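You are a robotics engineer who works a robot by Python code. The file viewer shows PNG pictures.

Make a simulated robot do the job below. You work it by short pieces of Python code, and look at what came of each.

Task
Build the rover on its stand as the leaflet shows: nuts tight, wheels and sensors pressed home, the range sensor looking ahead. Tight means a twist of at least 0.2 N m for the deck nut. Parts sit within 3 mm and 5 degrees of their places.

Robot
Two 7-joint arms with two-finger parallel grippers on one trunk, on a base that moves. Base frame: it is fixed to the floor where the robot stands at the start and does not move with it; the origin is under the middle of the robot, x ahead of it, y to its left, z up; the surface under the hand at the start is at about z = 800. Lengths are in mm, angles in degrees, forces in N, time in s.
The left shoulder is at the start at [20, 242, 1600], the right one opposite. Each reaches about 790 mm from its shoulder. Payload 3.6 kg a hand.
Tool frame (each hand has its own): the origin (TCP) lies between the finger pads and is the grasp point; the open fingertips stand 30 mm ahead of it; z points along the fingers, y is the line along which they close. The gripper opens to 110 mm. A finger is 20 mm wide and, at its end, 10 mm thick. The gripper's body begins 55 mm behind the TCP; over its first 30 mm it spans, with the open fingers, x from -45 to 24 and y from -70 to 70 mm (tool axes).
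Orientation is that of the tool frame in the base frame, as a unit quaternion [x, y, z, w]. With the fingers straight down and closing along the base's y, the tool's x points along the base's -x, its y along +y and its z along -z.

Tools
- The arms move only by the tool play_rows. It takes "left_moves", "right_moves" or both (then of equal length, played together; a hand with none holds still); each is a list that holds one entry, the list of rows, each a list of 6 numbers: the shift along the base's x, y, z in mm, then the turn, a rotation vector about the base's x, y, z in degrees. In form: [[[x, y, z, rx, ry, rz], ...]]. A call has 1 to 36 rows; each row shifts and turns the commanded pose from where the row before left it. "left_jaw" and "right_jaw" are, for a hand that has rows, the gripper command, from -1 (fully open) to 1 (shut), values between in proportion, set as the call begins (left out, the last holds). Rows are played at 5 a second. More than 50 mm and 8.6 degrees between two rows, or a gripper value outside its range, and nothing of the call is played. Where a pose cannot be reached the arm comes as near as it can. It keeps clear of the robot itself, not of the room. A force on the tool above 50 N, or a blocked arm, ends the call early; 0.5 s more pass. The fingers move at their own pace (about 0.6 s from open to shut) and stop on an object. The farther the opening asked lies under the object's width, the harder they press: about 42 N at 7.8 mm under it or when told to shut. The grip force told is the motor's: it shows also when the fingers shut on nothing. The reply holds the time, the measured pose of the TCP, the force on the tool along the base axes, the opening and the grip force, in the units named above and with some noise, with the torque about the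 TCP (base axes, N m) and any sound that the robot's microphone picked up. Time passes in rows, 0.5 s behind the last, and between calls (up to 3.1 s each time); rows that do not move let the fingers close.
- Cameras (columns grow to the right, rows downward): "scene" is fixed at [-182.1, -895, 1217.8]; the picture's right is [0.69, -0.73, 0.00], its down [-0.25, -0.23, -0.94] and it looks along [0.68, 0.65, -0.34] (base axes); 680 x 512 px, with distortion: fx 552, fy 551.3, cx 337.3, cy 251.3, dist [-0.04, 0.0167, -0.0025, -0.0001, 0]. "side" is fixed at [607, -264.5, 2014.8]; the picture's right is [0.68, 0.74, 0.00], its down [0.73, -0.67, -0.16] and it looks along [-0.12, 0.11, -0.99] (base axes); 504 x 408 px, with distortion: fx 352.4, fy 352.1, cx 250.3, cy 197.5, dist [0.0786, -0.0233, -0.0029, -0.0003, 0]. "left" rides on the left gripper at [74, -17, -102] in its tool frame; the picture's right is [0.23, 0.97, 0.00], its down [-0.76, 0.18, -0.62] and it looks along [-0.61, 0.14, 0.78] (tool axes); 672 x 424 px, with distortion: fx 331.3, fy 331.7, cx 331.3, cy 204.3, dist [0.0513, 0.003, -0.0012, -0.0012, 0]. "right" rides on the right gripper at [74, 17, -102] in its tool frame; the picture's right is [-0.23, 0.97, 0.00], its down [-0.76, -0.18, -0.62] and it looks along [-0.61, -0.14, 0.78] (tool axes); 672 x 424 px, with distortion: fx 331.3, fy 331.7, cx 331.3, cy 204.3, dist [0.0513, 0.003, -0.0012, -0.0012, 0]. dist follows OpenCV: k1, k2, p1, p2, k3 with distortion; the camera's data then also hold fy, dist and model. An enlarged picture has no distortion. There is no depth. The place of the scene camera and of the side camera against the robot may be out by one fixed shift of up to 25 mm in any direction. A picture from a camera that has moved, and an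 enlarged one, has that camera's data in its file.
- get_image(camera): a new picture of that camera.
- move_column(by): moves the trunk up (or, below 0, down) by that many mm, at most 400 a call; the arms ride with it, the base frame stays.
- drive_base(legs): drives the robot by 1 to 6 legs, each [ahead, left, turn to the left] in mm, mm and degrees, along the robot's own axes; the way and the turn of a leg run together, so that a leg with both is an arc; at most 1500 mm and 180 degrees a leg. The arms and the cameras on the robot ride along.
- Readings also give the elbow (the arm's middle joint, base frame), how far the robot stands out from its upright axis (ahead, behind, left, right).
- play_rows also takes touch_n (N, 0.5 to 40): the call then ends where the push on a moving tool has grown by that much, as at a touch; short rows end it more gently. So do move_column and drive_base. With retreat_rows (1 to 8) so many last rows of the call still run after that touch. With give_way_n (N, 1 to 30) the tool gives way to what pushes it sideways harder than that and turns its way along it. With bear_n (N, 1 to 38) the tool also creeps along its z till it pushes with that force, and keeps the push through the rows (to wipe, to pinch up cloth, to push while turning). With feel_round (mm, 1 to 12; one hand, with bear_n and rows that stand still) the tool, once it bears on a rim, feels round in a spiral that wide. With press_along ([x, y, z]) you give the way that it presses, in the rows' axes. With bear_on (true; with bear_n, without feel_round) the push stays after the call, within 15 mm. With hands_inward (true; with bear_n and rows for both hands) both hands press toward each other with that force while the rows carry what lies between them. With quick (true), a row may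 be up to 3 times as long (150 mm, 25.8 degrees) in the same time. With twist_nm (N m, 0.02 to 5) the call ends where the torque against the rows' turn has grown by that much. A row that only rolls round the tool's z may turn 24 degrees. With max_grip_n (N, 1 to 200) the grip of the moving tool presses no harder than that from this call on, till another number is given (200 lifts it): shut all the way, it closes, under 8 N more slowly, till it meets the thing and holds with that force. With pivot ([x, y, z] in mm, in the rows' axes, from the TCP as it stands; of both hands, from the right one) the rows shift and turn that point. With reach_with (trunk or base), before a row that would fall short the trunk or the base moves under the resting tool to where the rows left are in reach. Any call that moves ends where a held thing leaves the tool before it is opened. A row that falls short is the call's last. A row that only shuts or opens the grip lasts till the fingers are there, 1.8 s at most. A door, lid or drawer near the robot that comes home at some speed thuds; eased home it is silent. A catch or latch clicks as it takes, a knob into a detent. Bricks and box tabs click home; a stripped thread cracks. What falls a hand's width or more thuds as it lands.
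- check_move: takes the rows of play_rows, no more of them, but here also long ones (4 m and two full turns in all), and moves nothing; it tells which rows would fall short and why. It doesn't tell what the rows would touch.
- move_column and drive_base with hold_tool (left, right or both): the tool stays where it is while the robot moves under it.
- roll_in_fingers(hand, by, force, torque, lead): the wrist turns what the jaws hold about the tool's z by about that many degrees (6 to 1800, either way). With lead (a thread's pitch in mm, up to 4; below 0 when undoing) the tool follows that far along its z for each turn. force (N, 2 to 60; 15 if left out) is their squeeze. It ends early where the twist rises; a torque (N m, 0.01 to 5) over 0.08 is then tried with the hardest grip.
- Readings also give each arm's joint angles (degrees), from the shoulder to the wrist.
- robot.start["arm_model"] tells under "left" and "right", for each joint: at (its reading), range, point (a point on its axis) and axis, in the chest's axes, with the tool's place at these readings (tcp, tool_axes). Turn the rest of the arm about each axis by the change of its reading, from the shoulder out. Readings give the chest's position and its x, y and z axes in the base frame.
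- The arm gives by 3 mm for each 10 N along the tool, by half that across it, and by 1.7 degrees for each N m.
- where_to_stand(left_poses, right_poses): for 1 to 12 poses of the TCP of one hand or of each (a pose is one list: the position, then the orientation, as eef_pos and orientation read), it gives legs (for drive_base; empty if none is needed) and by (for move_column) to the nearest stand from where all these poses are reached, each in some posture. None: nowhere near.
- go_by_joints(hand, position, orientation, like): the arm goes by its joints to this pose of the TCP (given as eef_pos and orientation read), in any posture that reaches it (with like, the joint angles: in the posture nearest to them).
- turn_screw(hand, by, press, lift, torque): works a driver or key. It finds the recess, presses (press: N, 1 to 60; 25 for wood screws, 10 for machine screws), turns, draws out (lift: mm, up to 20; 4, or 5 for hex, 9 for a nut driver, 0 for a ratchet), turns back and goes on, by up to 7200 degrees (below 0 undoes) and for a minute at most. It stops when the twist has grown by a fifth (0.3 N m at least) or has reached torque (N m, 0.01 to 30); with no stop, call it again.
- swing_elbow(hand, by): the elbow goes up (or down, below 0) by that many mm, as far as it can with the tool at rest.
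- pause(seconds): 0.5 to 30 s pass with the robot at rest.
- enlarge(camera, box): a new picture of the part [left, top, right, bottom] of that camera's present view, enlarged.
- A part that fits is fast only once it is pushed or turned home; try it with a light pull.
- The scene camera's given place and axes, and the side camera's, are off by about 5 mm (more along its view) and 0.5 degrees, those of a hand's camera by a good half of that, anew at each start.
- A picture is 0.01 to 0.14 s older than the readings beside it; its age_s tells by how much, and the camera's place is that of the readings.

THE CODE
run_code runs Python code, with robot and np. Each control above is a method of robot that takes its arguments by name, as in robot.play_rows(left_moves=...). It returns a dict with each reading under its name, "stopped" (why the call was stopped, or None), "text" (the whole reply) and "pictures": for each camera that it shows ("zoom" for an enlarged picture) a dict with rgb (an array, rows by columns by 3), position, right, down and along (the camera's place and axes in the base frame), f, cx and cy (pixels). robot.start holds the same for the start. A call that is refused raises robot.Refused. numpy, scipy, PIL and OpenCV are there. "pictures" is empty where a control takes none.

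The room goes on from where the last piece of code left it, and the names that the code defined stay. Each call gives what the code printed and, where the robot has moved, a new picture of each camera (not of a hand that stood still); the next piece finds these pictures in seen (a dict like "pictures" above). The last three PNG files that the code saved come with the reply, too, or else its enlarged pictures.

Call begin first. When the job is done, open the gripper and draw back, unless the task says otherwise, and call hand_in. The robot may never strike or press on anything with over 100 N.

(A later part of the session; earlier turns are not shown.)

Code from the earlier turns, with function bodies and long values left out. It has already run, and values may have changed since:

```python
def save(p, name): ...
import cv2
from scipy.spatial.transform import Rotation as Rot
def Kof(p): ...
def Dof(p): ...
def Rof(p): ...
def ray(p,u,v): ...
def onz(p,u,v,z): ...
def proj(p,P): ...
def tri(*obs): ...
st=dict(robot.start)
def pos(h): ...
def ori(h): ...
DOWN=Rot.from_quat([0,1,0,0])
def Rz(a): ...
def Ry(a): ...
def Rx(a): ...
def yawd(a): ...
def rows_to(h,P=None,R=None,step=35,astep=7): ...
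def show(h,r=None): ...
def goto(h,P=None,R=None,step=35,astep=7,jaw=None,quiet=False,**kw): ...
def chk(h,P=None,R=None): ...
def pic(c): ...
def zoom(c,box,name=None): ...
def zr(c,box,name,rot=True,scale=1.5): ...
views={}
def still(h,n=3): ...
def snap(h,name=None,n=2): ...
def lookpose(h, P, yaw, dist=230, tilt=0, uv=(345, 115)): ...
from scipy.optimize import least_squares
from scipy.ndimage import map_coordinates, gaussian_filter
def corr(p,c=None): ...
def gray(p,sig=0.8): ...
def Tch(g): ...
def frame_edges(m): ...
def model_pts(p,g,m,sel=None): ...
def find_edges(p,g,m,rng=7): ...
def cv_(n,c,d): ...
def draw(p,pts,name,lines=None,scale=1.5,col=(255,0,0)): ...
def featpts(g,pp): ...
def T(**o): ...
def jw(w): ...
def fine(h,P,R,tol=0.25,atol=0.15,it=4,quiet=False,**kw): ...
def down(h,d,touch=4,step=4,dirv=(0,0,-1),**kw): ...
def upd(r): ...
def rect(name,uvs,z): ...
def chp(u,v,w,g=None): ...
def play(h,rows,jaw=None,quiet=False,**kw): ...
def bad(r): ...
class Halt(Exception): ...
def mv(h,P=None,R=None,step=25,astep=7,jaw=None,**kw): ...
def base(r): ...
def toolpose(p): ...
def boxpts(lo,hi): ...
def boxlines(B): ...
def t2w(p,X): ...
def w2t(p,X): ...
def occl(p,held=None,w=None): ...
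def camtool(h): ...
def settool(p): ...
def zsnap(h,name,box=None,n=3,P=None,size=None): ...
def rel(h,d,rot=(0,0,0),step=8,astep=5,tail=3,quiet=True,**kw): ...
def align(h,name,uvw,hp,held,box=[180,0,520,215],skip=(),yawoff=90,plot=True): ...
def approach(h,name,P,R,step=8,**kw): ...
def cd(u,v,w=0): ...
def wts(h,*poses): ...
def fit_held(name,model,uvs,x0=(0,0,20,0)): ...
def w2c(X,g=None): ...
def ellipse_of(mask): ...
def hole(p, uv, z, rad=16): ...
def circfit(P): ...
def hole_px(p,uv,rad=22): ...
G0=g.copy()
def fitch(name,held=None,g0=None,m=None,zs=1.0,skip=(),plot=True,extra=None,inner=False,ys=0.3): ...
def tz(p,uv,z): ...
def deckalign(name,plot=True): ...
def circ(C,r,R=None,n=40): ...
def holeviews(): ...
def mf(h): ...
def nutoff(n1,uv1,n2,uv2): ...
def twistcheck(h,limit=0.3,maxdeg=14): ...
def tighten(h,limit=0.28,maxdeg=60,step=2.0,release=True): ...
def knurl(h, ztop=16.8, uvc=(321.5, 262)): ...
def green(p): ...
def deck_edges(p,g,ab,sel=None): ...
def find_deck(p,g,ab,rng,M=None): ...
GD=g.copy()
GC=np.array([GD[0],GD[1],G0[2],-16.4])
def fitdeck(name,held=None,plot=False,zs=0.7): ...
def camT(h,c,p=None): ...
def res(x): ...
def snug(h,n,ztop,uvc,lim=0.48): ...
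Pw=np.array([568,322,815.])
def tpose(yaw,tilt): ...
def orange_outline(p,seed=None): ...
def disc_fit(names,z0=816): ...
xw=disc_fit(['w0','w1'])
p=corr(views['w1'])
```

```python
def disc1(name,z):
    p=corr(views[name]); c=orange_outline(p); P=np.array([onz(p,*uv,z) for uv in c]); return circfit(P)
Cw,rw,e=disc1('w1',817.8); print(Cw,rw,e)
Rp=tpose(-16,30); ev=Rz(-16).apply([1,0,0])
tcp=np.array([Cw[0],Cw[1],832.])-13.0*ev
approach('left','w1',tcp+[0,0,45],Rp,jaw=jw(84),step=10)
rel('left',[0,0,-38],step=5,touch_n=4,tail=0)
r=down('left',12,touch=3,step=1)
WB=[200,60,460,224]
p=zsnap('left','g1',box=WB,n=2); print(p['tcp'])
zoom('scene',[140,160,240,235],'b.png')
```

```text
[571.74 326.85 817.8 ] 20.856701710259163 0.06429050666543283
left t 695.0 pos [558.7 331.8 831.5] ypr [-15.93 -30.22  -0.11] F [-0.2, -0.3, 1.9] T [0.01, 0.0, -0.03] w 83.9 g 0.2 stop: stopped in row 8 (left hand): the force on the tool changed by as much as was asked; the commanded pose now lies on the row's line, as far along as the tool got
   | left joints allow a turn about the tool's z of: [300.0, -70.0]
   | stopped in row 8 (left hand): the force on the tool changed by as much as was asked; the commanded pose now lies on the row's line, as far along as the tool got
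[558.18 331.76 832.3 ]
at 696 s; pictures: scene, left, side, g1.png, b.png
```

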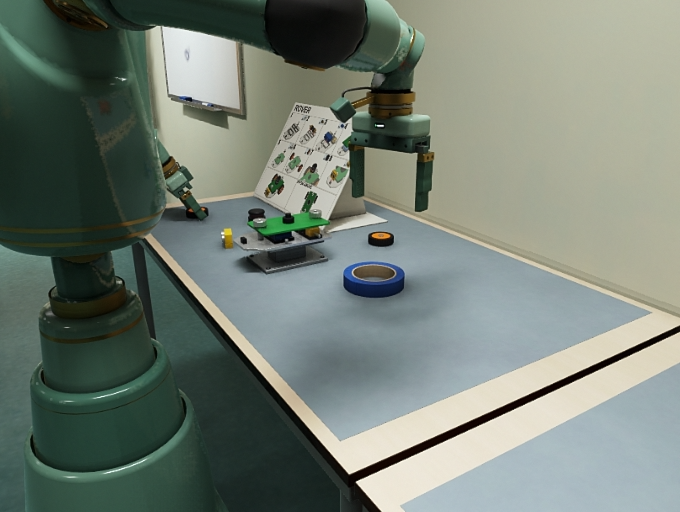

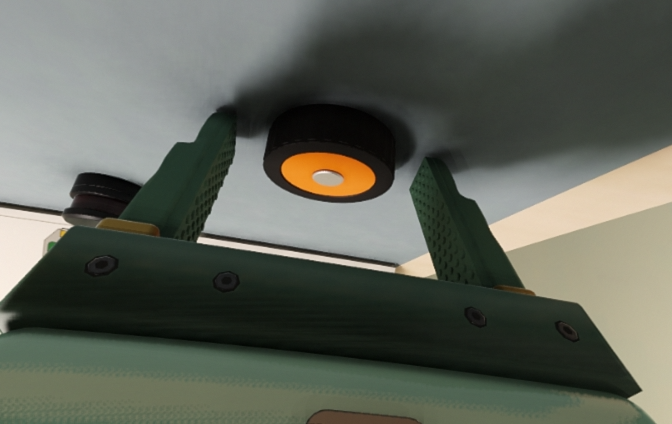

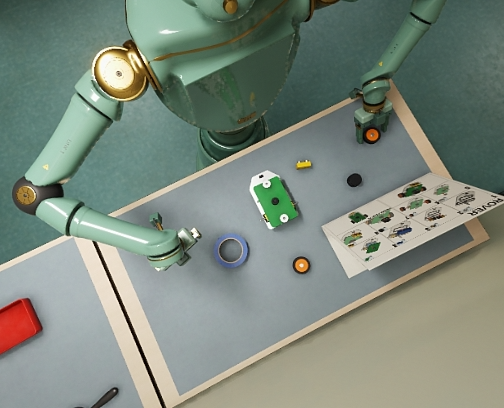

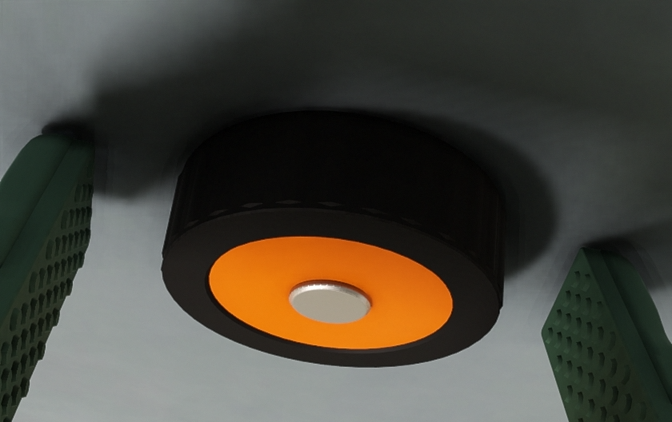

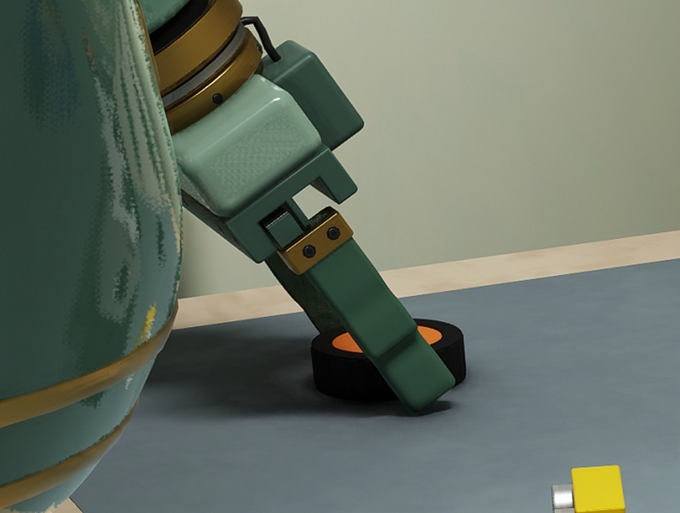

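```python
def disc_tool(name,n0,c0=(-5,0,17),r=20.86,free=False):
    p=corr(views[name]); c=orange_outline(p); rays=[ray(p,*uv) for uv in c]
    O=w2t(p,rays[0][0]); D=np.array([p['R'].inv().apply(d) for o,d in rays]); n0=np.array(n0,float)
    def nrm(x): return Rot.from_rotvec([x[3],x[4],0],degrees=True).apply(n0)
    def f(x):
        n=nrm(x); t=((x[:3]-O)@n)/(D@n); P=O+D*t[:,None]; return np.r_[(np.linalg.norm(P-x[:3],axis=1)-r)/0.1,x[3:]/(10 if free else 0.001)]
    s=least_squares(f,[*c0,0,0],loss='soft_l1'); print(name,'disc',s.x[:3],'tilt',s.x[3:],'rms',(s.fun.std()*0.1).round(3)); return s.x[:3],nrm(s.x)
p=views['g1']; aw=p['R'].inv().apply([0,0,1]); print(aw)
cw,_=disc_tool('g1',aw); disc_tool('g1',aw,free=True)
rel('left',p['R'].apply([0,cw[1],0])+[0,0,0.8],tail=2)
play('left',[[0]*6]*7,jaw=1,max_grip_n=200)
p=zsnap('left','g2',box=WB,n=0); aw=p['R'].inv().apply([0,0,1]); print(aw); disc_tool('g2',aw); disc_tool('g2',aw,free=True)
rel('left',[0,0,20],step=5); rel('left',[0,0,110],step=20)
p=zsnap('left','g3',box=WB,n=0); disc_tool('g3',aw); disc_tool('g3',aw,free=True)
RL=tpose(73.6,-60)
chk('left',chp(34,150,80,GC),RL); print(st['left_joint angles'])
```

```text
[-0.5   0.   -0.86]
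g1 disc [-3.45 -0.12 18.36] tilt [ 0. -0.] rms 0.12
g1 disc [-3.67 -0.06 18.7 ] tilt [ 0.06 -0.14] rms 0.115
left t 698.5 pos [558.8 332.  831.5] ypr [-15.92 -30.11  -0.12] F [-0.4, 0.9, 1.4] T [0.06, 0.0, 0.0] w 55.8 g 41.8 stop: None
   | left joints allow a turn about the tool's z of: [300.0, -70.0]
[-0.5   0.   -0.87]
g2 disc [-3.58 -0.05 18.61] tilt [ 0. -0.] rms 0.105
g2 disc [-3.67 -0.02 18.75] tilt [ 0.1  -0.07] rms 0.101
g3 disc [-3.73 -0.01 18.82] tilt [ 0. -0.] rms 0.103
g3 disc [-3.78  0.01 18.9 ] tilt [ 0.13 -0.05] rms 0.096
every row is in reach
[73.1, 94.5, -112.5, 133.0, 38.5, -48.6, 80.4]
at 702 s; pictures: scene, left, side, g2.png, g3.png
```

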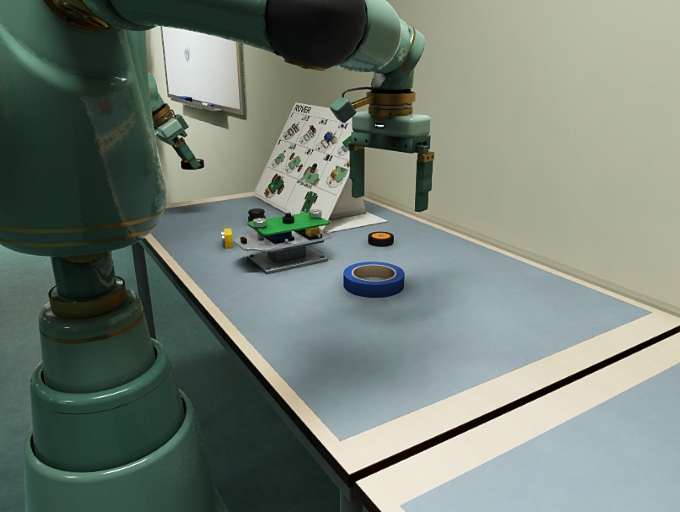

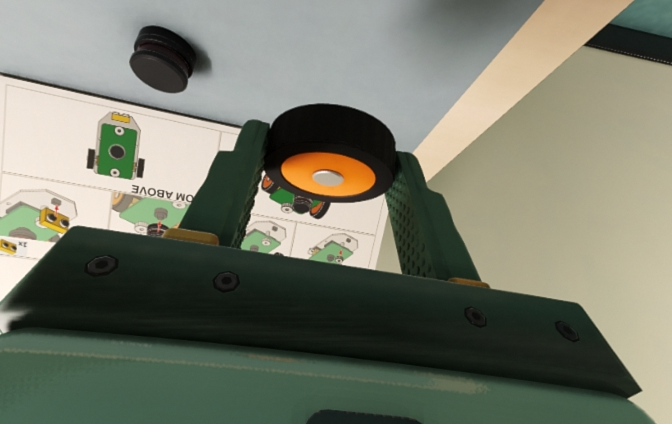

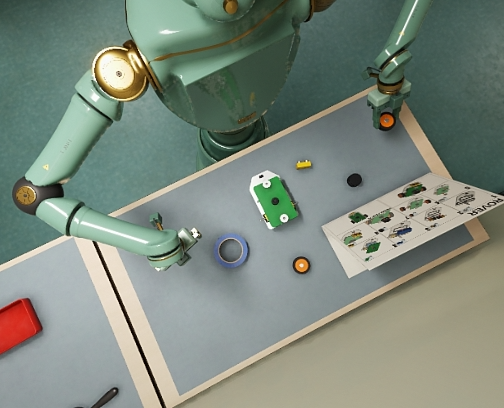

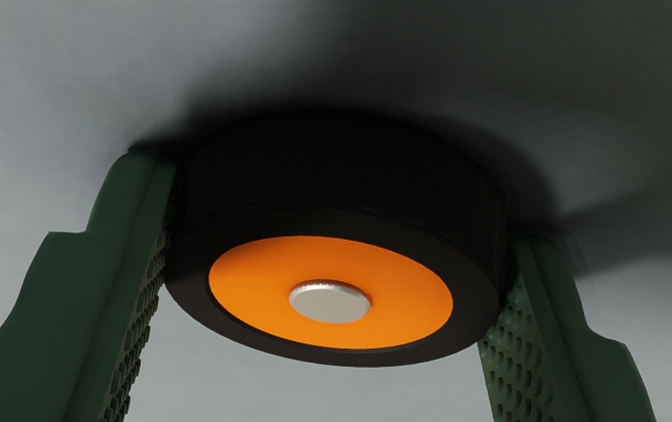

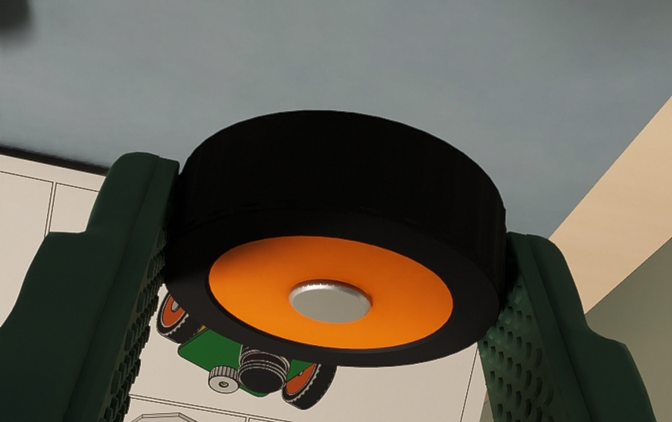

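```python
cw,aw=disc_tool('g3',aw); aw=np.array([-0.5,0,-0.866]); Bw=cw-17.8*aw; print(Bw)
def wheel_tcp(R,B,uvw,g): return chp(*uvw,g)-R.apply(B)
mv('left',wheel_tcp(RL,Bw,(34,150,100),GC),RL,step=20,astep=6); still('left',2)
print(st['left_joint angles'],st['left_elbow'])
mv('left',wheel_tcp(RL,Bw,(34,100,50),GC),RL,step=10); still('left',2); show('left'); print(st['left_joint angles'],st['left_elbow'])
```

```text
g3 disc [-3.73 -0.01 18.82] tilt [ 0. -0.] rms 0.103
[ 5.17 -0.01 34.23]
[62.1, 53.9, -89.2, 91.9, 153.5, -51.2, 99.4] [483.7, 435.4, 1187.1]
left t 709.7 pos [587.6  24.3 916.4] ypr [73.62 60.01 -0.07] F [0.4, 0.0, -0.2] T [0.02, -0.01, 0.0] w 55.8 g 41.4 stop: None
[52.5, 44.1, -82.6, 85.6, 143.9, -47.9, 100.7] [486.4, 395.5, 1137.7]
at 710 s; pictures: scene, left, side
```

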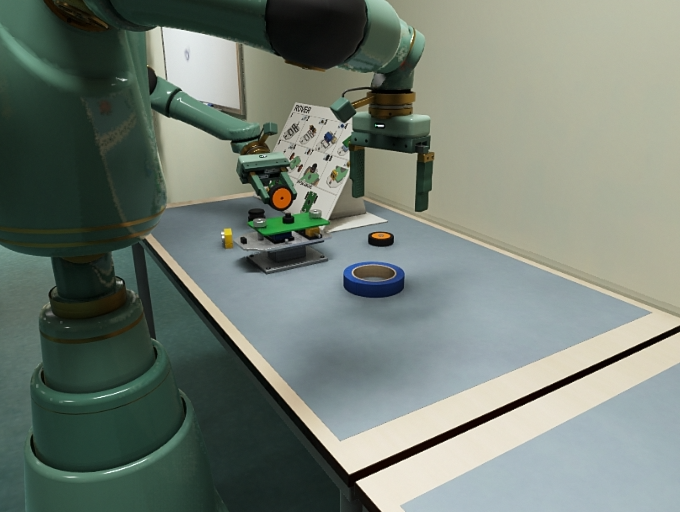

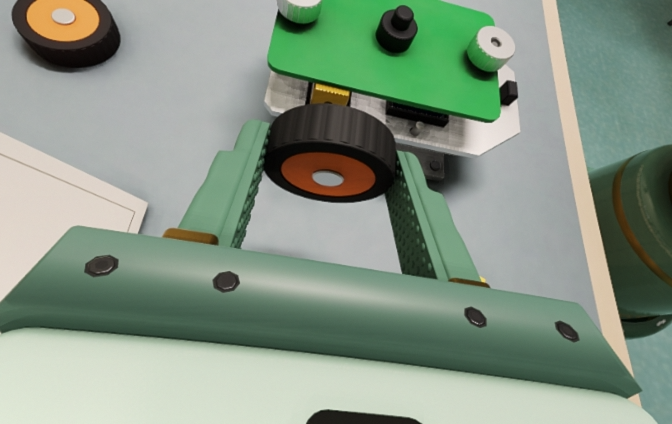

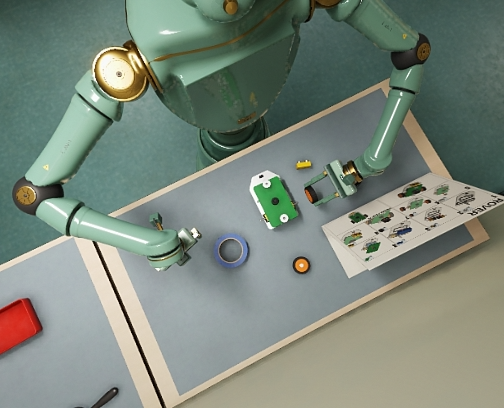

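```python
zoom('scene',[262,182,302,212],'a.png')
mv('left',wheel_tcp(RL,Bw,(34,106,11),GC),RL,step=8); still('left',3); show('left'); print(st['left_joint angles'],st['left_elbow'])
p=zsnap('left','x1',box=[240,0,600,227],n=0)
p=zsnap('left','x2',box=[280,40,390,109],n=0)
```

```text
left t 711.8 pos [590.3  31.7 879.9] ypr [73.62 60.01 -0.07] F [-0.9, -0.5, -0.1] T [0.0, -0.04, 0.02] w 55.8 g 42.0 stop: None
[46.8, 40.5, -78.2, 77.3, 144.9, -52.1, 95.8] [473.7, 387.2, 1116.3]
at 712 s; pictures: scene, left, side, a.png, x1.png, x2.png
```

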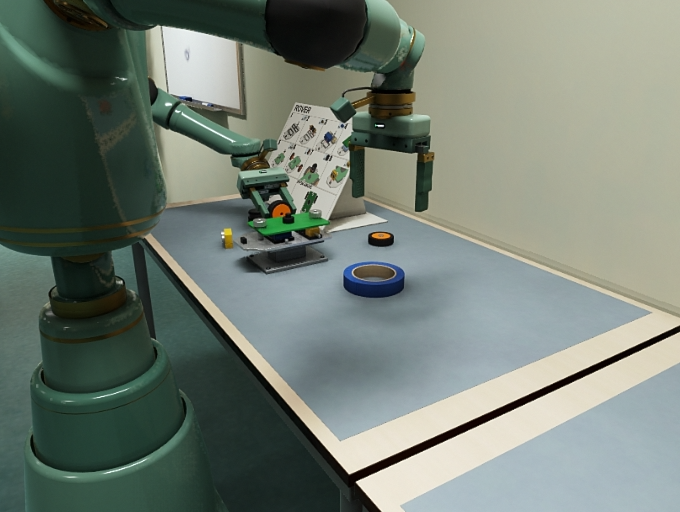

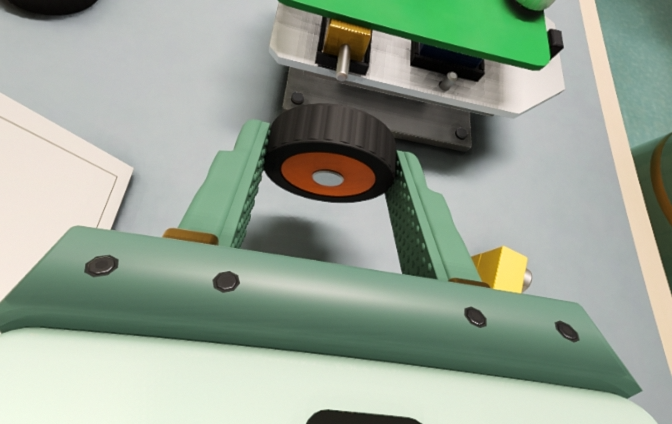

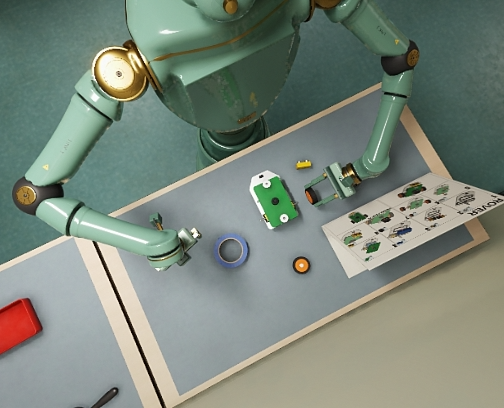

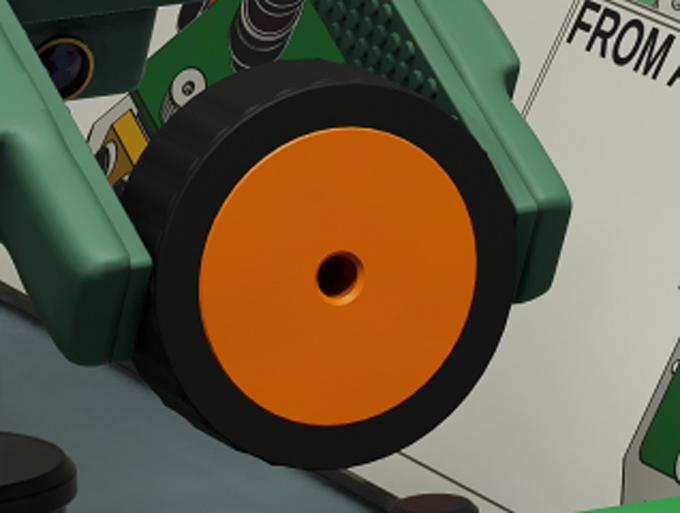

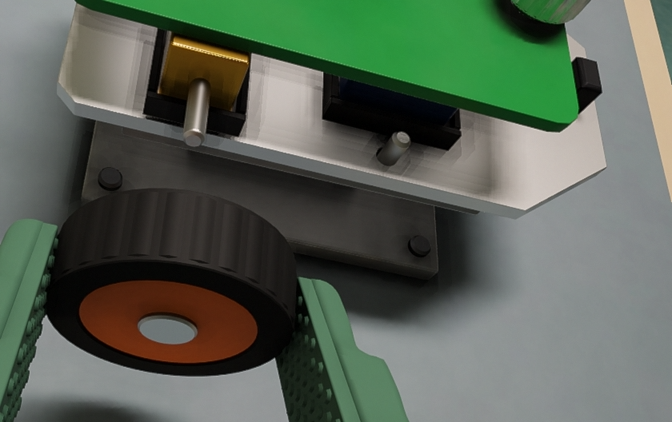

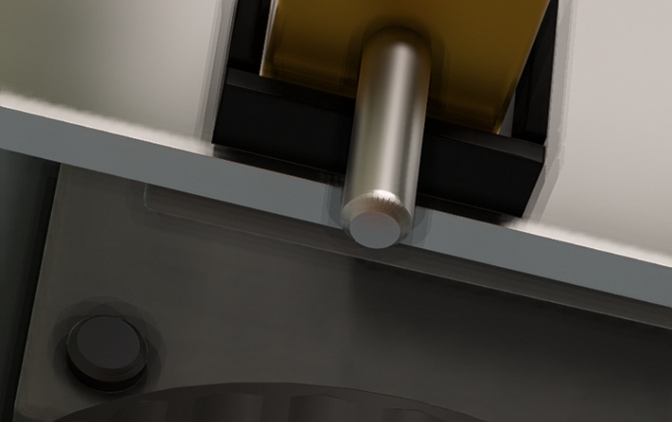

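```python
WH=boxpts((-32,-30,0),(32,30,50))
g=fitdeck('x1',None,plot=True,zs=3)
p2=corr(views['x2']); 
for dz in (-1,0,1):
    tip=onz(p2,375,230,g[2]-16.1+dz); e=tip-t2w(p2,Bw); print(dz,w2c(tip,g),'err uvw',Rz(-g[3]).apply(e))
print(p2['tcp'],p2['tcp_read'],'axis uvw',Rz(-g[3]).apply(p2['R'].apply(aw)))
root=onz(p2,396,57,g[2]-16.1); print(w2c(root,g))
p=corr(views['x1']); print('pin',w2c(onz(p,402,139,g[2]-27.1+8.56),g))
```

```text
deck [517.86 -91.36 881.76 -16.63] d [-0.41  0.48  0.35  0.05] n 15 [ 0  4 11  0] rms 1.85
-1 [ 34.12  66.63 -17.1 ] err uvw [ -0.68 -40.65  -3.32]
0 [ 34.25  67.55 -16.1 ] err uvw [ -0.55 -39.73  -2.32]
1 [ 34.38  68.47 -15.1 ] err uvw [ -0.42 -38.8   -1.32]
[590.99  32.41 880.57] [590.3  31.7 879.9] axis uvw [-0.  1. -0.]
[ 34.44  48.32 -16.1 ]
pin [-28.67  45.88 -18.54]
at 712 s; pictures: x1o.png
```

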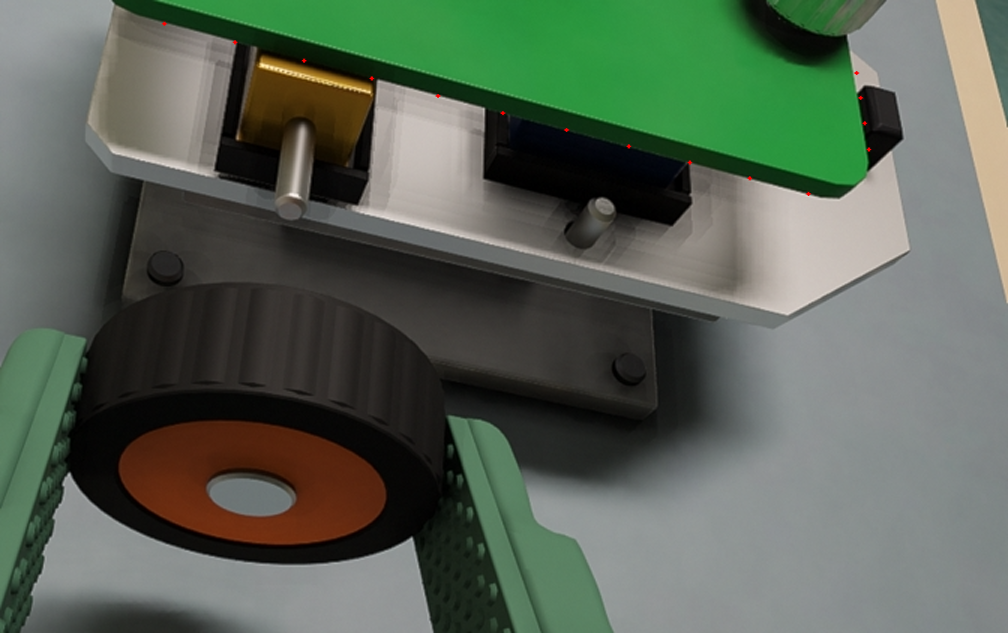

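```python
rel('left',Rz(g[3]).apply([-0.5,-18,-2.0]),step=5,tail=3)
tgt=chp(34,75,11,GC)
P,R=lookpose('right',tgt,20,240,25,uv=(345,125)); print(P,w2c(P,GC)); chk('right',P,R)
P,R=lookpose('right',tgt,35,240,22,uv=(345,125)); print(P,w2c(P,GC)); chk('right',P,R)
c_,M_=camtool('left'); print('left cam',w2c(pos('left')+ori('left').apply(c_),GC), 'left tcp',w2c(pos('left'),GC))
```

```text
[504.39 -57.59 958.35] [-22.99  28.94 104.05]
every row is in reach
[518.04 -71.29 962.06] [ -6.03  19.64 107.75]
every row is in reach
left cam [ 50.13 172.55 137.98] left tcp [ 33.27 121.16  22.9 ]
at 713 s; pictures: scene, left, side
```

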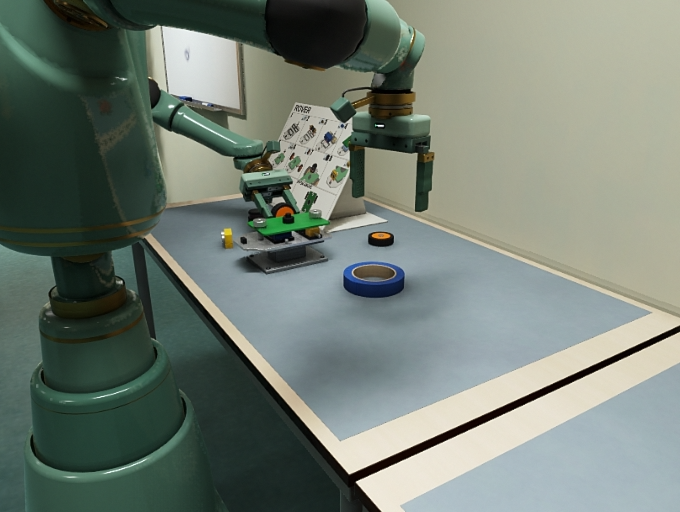

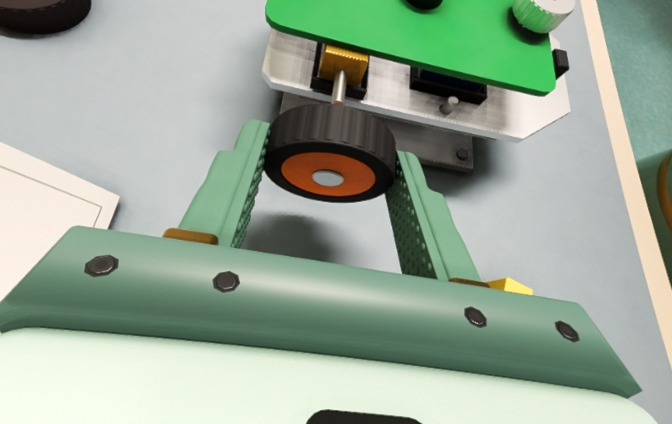

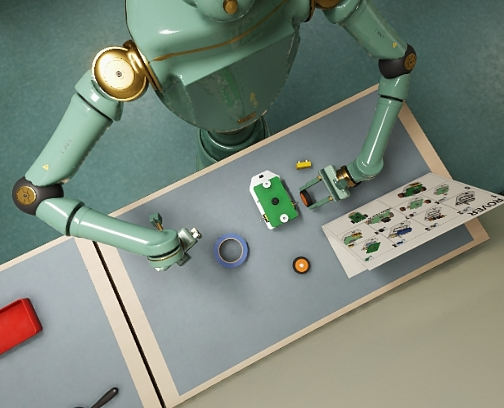

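```python
P,R=lookpose('right',tgt,15,235,25,uv=(345,135)); print(w2c(P,GC))
mv('right',P+[-20,-60,40],R,step=30); mv('right',P,R,step=15)
p=zsnap('right','y1',P=tgt,size=170); show('right'); print(st['right_elbow'])
p=zsnap('right','y2',box=[130,0,540,259],n=0)
```

```text
[-27.59  34.81  95.66]
right t 718.2 pos [503.3 -48.6 949.4] ypr [ 15.31 -24.7   -0.06] F [-0.8, 0.4, 0.5] T [0.03, 0.0, 0.01] w 110.3 g 0.0 stop: None
[340.2, -345.4, 1109.3]
at 718 s; pictures: scene, right, side, y1.png, y2.png
```

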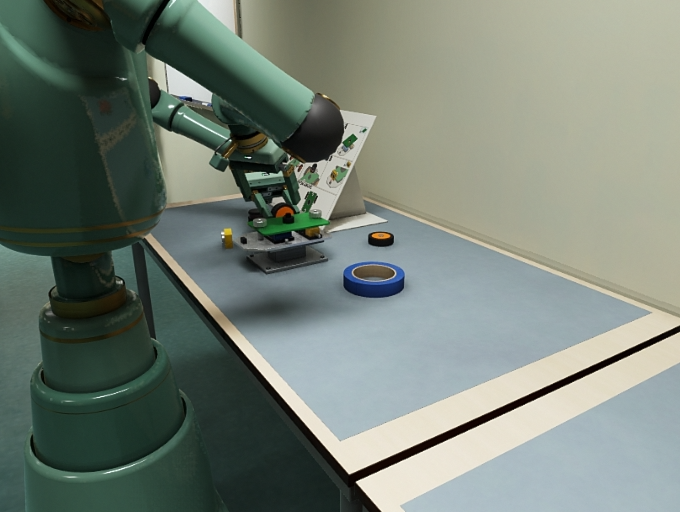

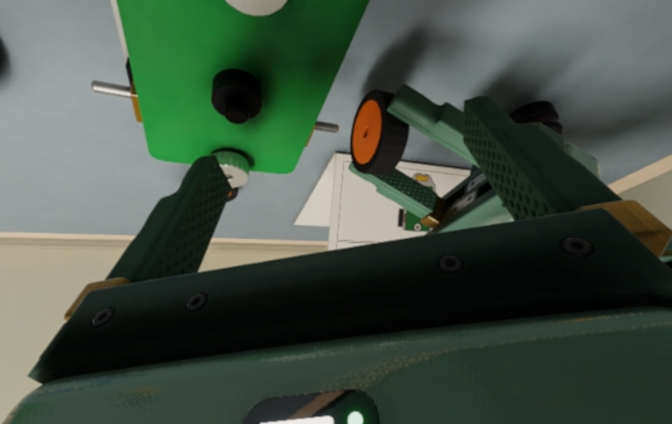

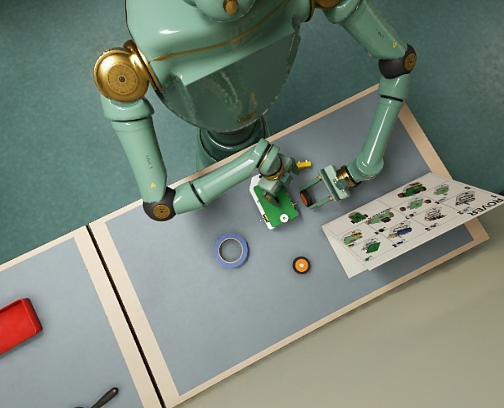

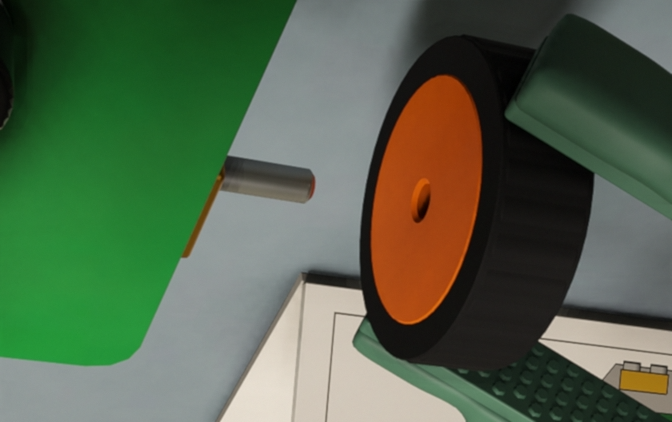

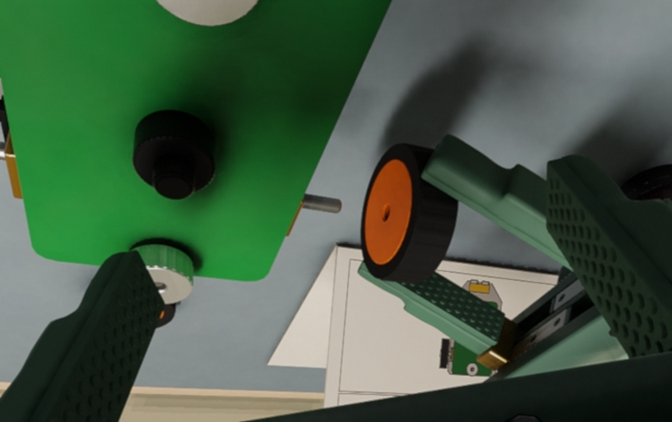

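```python
def onu(p,uv,u,g):
    o,d=ray(p,*uv); o=w2c(o,g); d=Rz(-g[3]).apply(d); return o+d*(u-o[0])/d[0]
GC=np.array([GD[0],GD[1],G0[2],GD[3]])
p=corr(views['y1']); a=onu(p,(310.5,187),34.2,GC); b=onu(p,(421.5,200),34.2,GC); r0=onu(p,(228,174),34.2,GC); print(a,b,r0,a-b)
o,d=ray(p,310,187); print('ray',Rz(-GC[3]).apply(d))
pl=corr(zsnap('left','x2',box=[280,55,390,124],n=0))
```

```text
[34.2  67.35  8.63] [34.2  89.09  7.32] [34.2  52.18  8.8 ] [  0.   -21.74   1.31]
ray [ 0.69  0.33 -0.64]
at 718 s; pictures: x2.png
```

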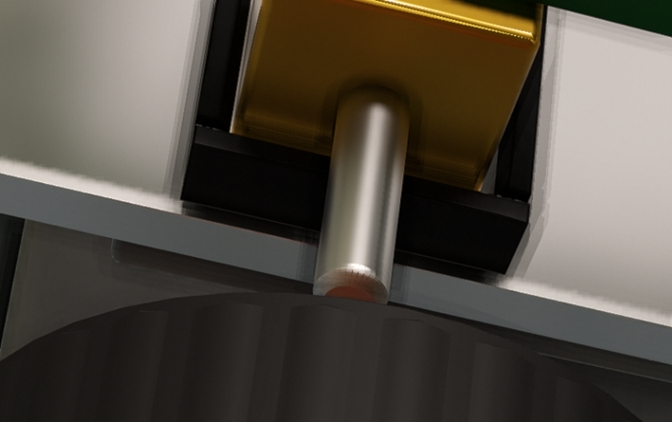

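```python
def gap(pw,B,uv_tip_w,po,uv_tip_o,uv_bore_o,g):
    Bwld=t2w(pw,B); o,d=ray(po,*uv_bore_o); Bo=o+d*((Bwld-o)@d)
    f=lambda e:np.r_[(proj(pw,Bwld+e)[0]-uv_tip_w)/pw['f']*np.linalg.norm(Bwld-pw['position']),(proj(po,Bo+e)[0]-uv_tip_o)/po['f']*np.linalg.norm(Bo-o)]
    s=least_squares(f,np.zeros(3)); print('tip-bore uvw',Rz(-g[3]).apply(s.x),'res',s.fun,'cross-arm',Bo-Bwld); return s.x
e=gap(pl,Bw,(351,302),corr(views['y1']),(310.5,187),(421.5,200),GC)
vv=Rz(GC[3]).apply([0,1,0])
rel('left',e+vv*4,step=4,tail=4)
p=zsnap('right','y1',box=views['y1']['box'],n=0)
pl=corr(zsnap('left','x2',box=[280,55,390,124],n=0))
```

```text
tip-bore uvw [  0.33 -20.97   0.63] res [-0.21 -0.35  0.3  -0.24] cross-arm [-2.27 -0.7  -2.99]
at 720 s; pictures: scene, left, side, y1.png, x2.png
```

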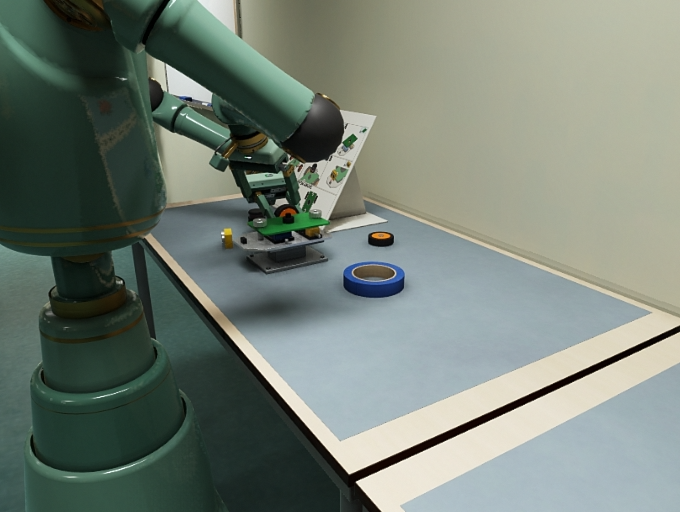

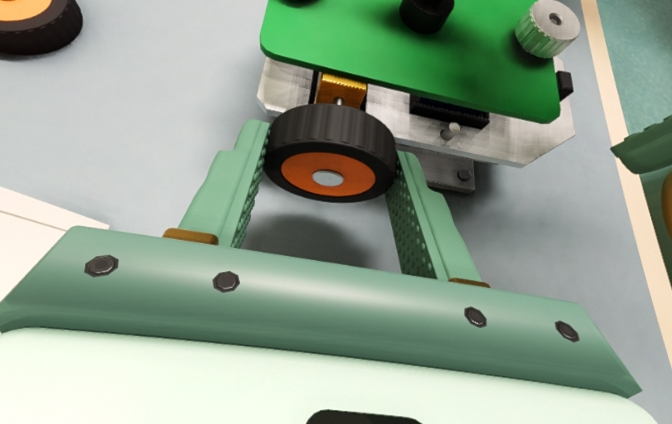

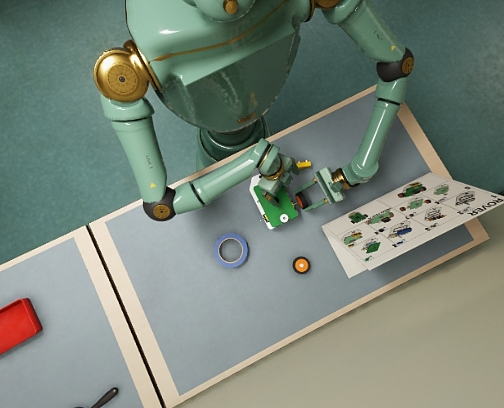

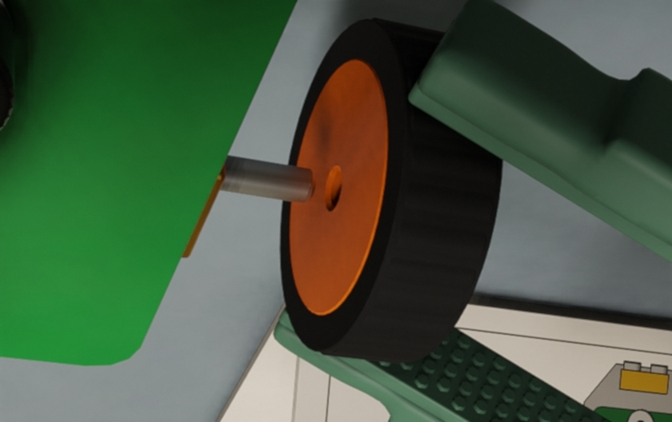

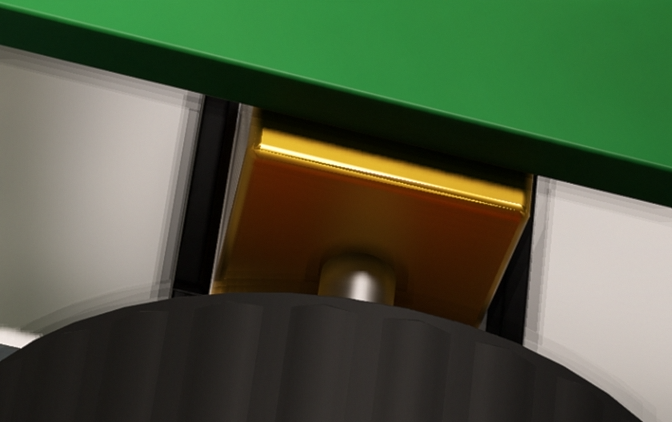

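```python
print('axis pred',proj(pl,t2w(pl,Bw-aw*23.5)))
P0=pos('left')
r=down('left',20,touch=3,step=0.8,dirv=-vv); print('went',Rz(-GC[3]).apply(pos('left')-P0))
p=zsnap('right','y1',box=views['y1']['box'],n=0)
```

```text
axis pred [[352.29 277.34]]
   SOUND heard: snap
left t 725.2 pos [574.4 -17.7 879.4] ypr [73.6  60.21  0.08] F [-1.9, 0.7, 0.9] T [-0.03, -0.01, -0.05] w 55.8 g 42.6 stop: stopped in row 23 (left hand): the force on the tool changed by as much as was asked; the commanded pose now lies on the row's line, as far along as the tool got
   | left joints allow a turn about the tool's z of: [290.0, -90.0]
   | heard: snap
   | stopped in row 23 (left hand): the force on the tool changed by as much as was asked; the commanded pose now lies on the row's line, as far along as the tool got
went [ -0.5  -17.48   0.7 ]
at 725 s; pictures: scene, left, side, y1.png
```

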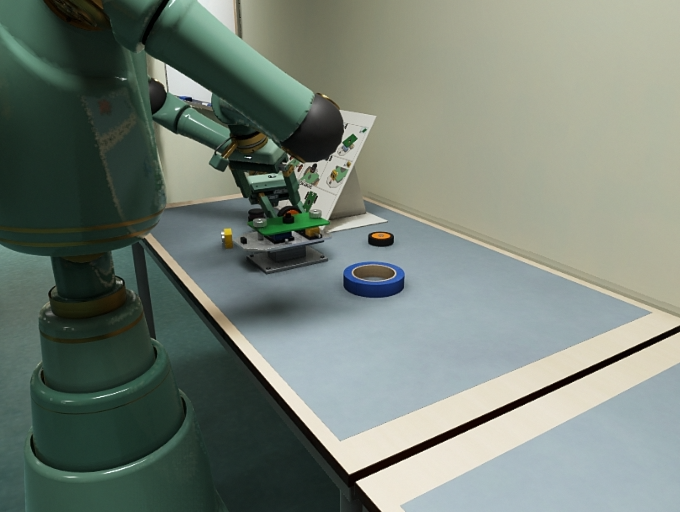

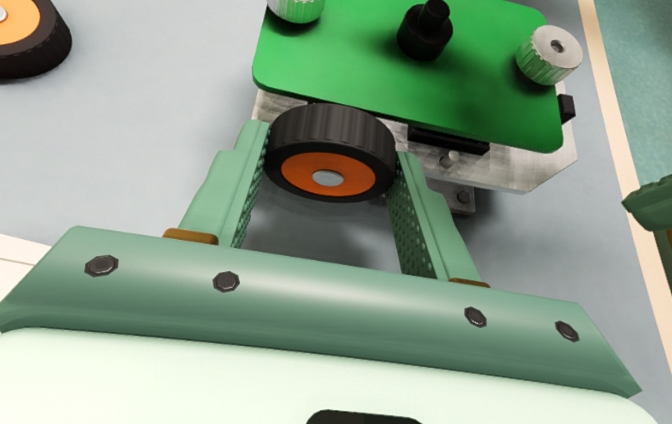

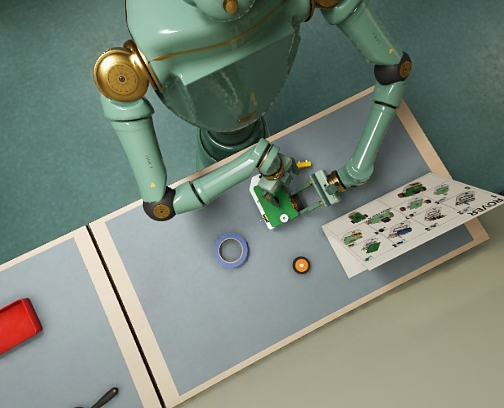

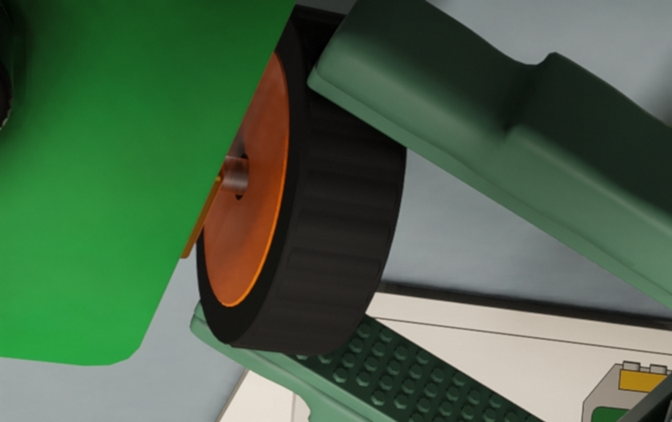

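```python
YB=views['y1']['box']
P1=pos('left')
r=play('left',[[0]*6]*10,bear_n=6,press_along=list(-vv)); print('push: went',Rz(-GC[3]).apply(pos('left')-P1),mf('left'))
p=zsnap('right','y1',box=YB,n=0)
r=down('left',7,touch=9,step=0.5,dirv=vv); print('pull: went',Rz(-GC[3]).apply(pos('left')-P1))
p=zsnap('right','y2',box=YB,n=0)
```

```text
left t 727.3 pos [574.3 -17.8 879.5] ypr [73.59 59.96  0.21] F [-0.6, 7.8, 2.4] T [0.04, 0.0, -0.03] w 55.8 g 42.4 stop: None
   | left joints allow a turn about the tool's z of: [290.0, -90.0]
push: went [-0.07 -0.12  0.1 ] [-0.68  5.87  2.36]
left t 730.3 pos [576.1 -14.4 878.6] ypr [73.6  60.21  0.08] F [-2.7, -3.7, 0.7] T [-0.08, 0.06, 0.01] w 55.8 g 42.0 stop: None
   | left joints allow a turn about the tool's z of: [290.0, -90.0]
pull: went [ 0.68  3.65 -0.8 ]
at 730 s; pictures: scene, side, y1.png, y2.png
```

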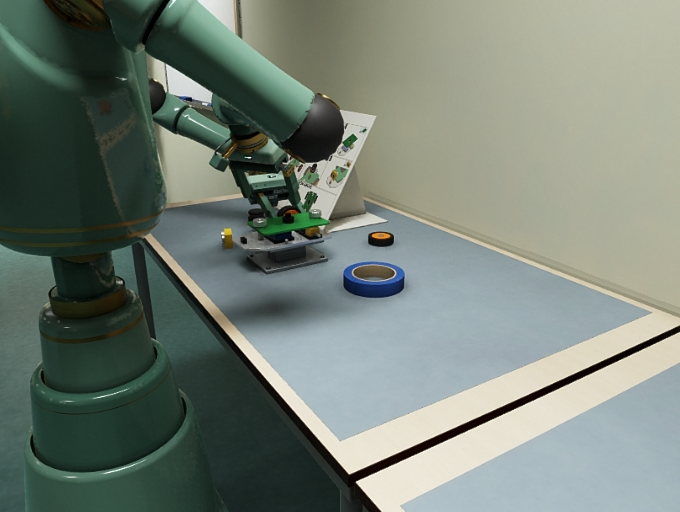

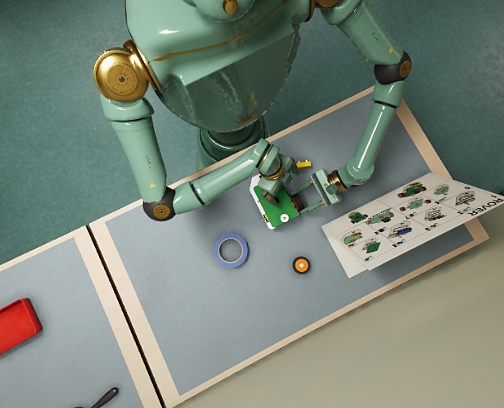

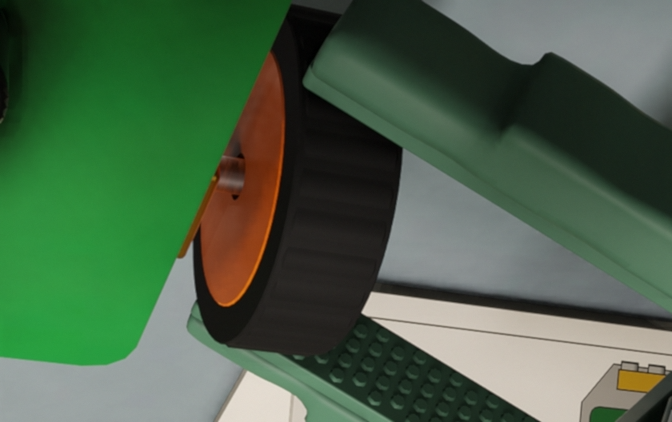

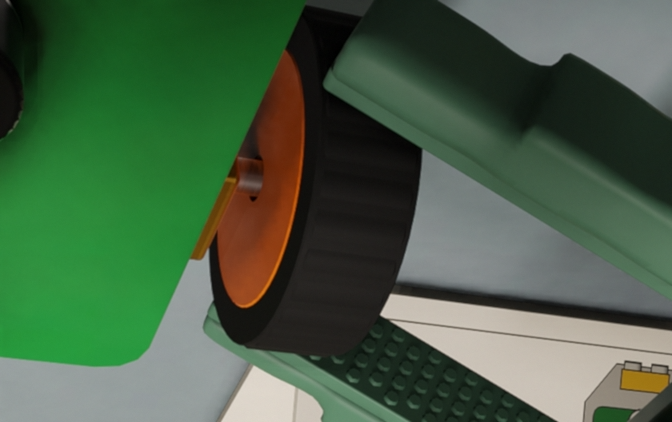

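```python
rel('left',-vv*3.6,step=0.8,tail=4); print(mf('left'),Rz(-GC[3]).apply(pos('left')-P1))
play('left',[[0]*6]*4,jaw=jw(80))
rel('left',vv*45+[0,0,20],step=6,touch_n=5)
p=zsnap('right','y2',box=YB,n=0)
rel('left',vv*30+[0,0,90],step=15)
mv('right',pos('right')+[-20,-150,50],yawd(0),step=25)
zoom('side',[235,163,320,232],'b.png')
```

```text
[0.65 1.71 1.72] [ 0.71  2.51 -1.2 ]
left t 733.4 pos [574.8 -17.3 879.3] ypr [73.69 60.09  0.05] F [-0.4, -0.2, 0.3] T [-0.01, 0.02, 0.03] w 79.7 g 0.1 stop: None
   | left joints allow a turn about the tool's z of: [290.0, -90.0]
at 740 s; pictures: scene, right, left, side, y2.png, b.png
```

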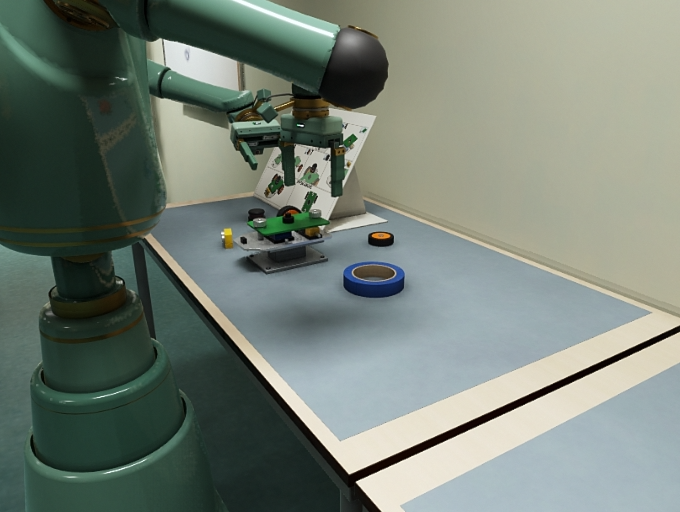

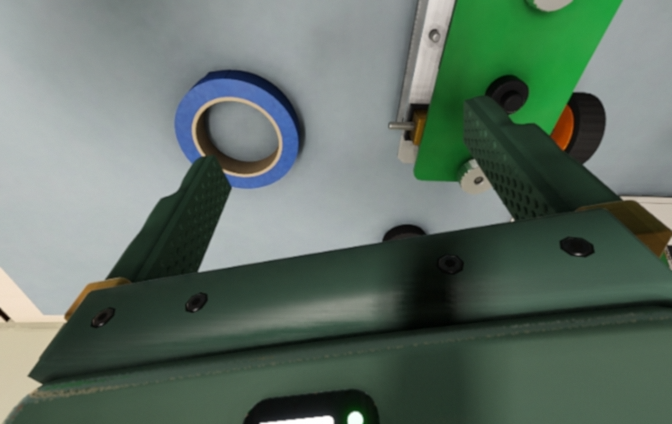

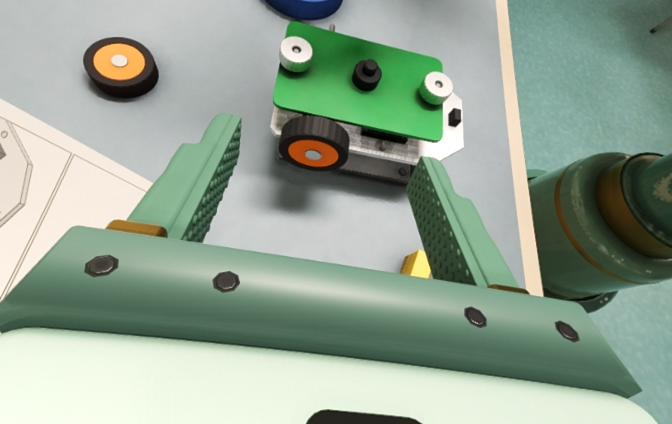

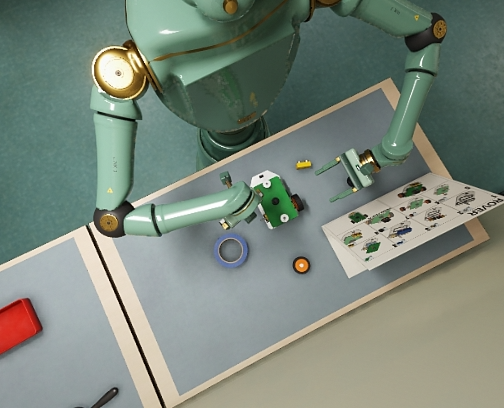

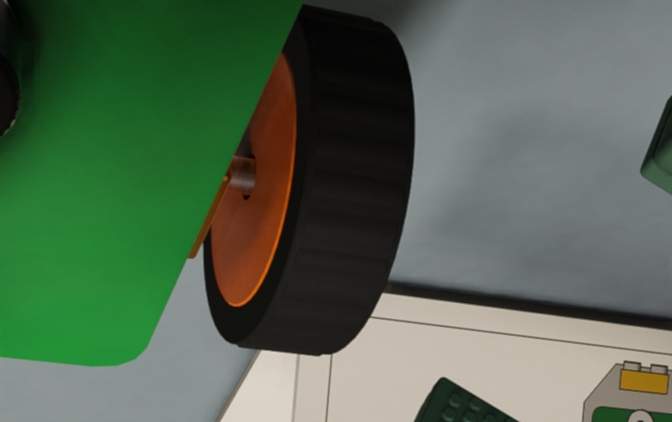

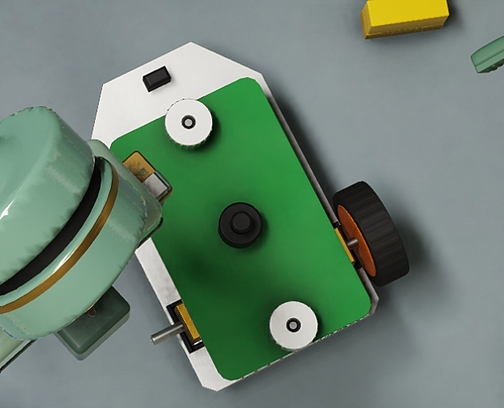

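```python
mv('left',[500,200,1030],yawd(0),step=25,jaw=-1)
r=upd(robot.drive_base(legs=[[0,0,24]])); base(r)
Pw=np.array([724,-171,817.])
P,R=lookpose('right',Pw,35,215,22,uv=(345,120)); print(P)
chk('right',P,R)
mv('right',P+[-10,-10,60],R,step=25); mv('right',P,R); zsnap('right','w1',P=Pw,size=200); show('right')
Cw,rw,e=disc1('w1',817.8); print(Cw,rw,e)
Rp=tpose(35,30); ev=Rz(35).apply([1,0,0]); tcp=np.array([Cw[0],Cw[1],832.])-13.0*ev
chk('right',tcp,Rp)
```

```text
base [149.7, 30.8, 9.5] chest [173.3, 36.1, 1300.0] stop None
right t 745.0 pos [ 549.6  -40.  1000.9] ypr [24.49 -0.38  0.15] F [-0.4, -0.4, 0.4] T [0.01, 0.02, -0.01] w 110.3 g 0.1 stop: None
left t 745.0 pos [ 397.8  331.4 1029.8] ypr [24.6  -0.02  0.11] F [0.7, 0.5, 0.3] T [-0.01, -0.01, -0.01] w 109.8 g 0.0 stop: None
[ 687.75 -202.84  898.91]
every row is in reach
right t 749.5 pos [ 689.  -202.3  897.4] ypr [ 35.36 -22.03  -0.  ] F [0.3, 0.0, -0.7] T [-0.02, 0.0, -0.02] w 110.3 g 0.1 stop: None
[ 727.65 -165.11  817.8 ] 20.70096328166094 0.06445578987282173
every row is in reach
at 750 s; pictures: scene, right, left, side, w1.png
```

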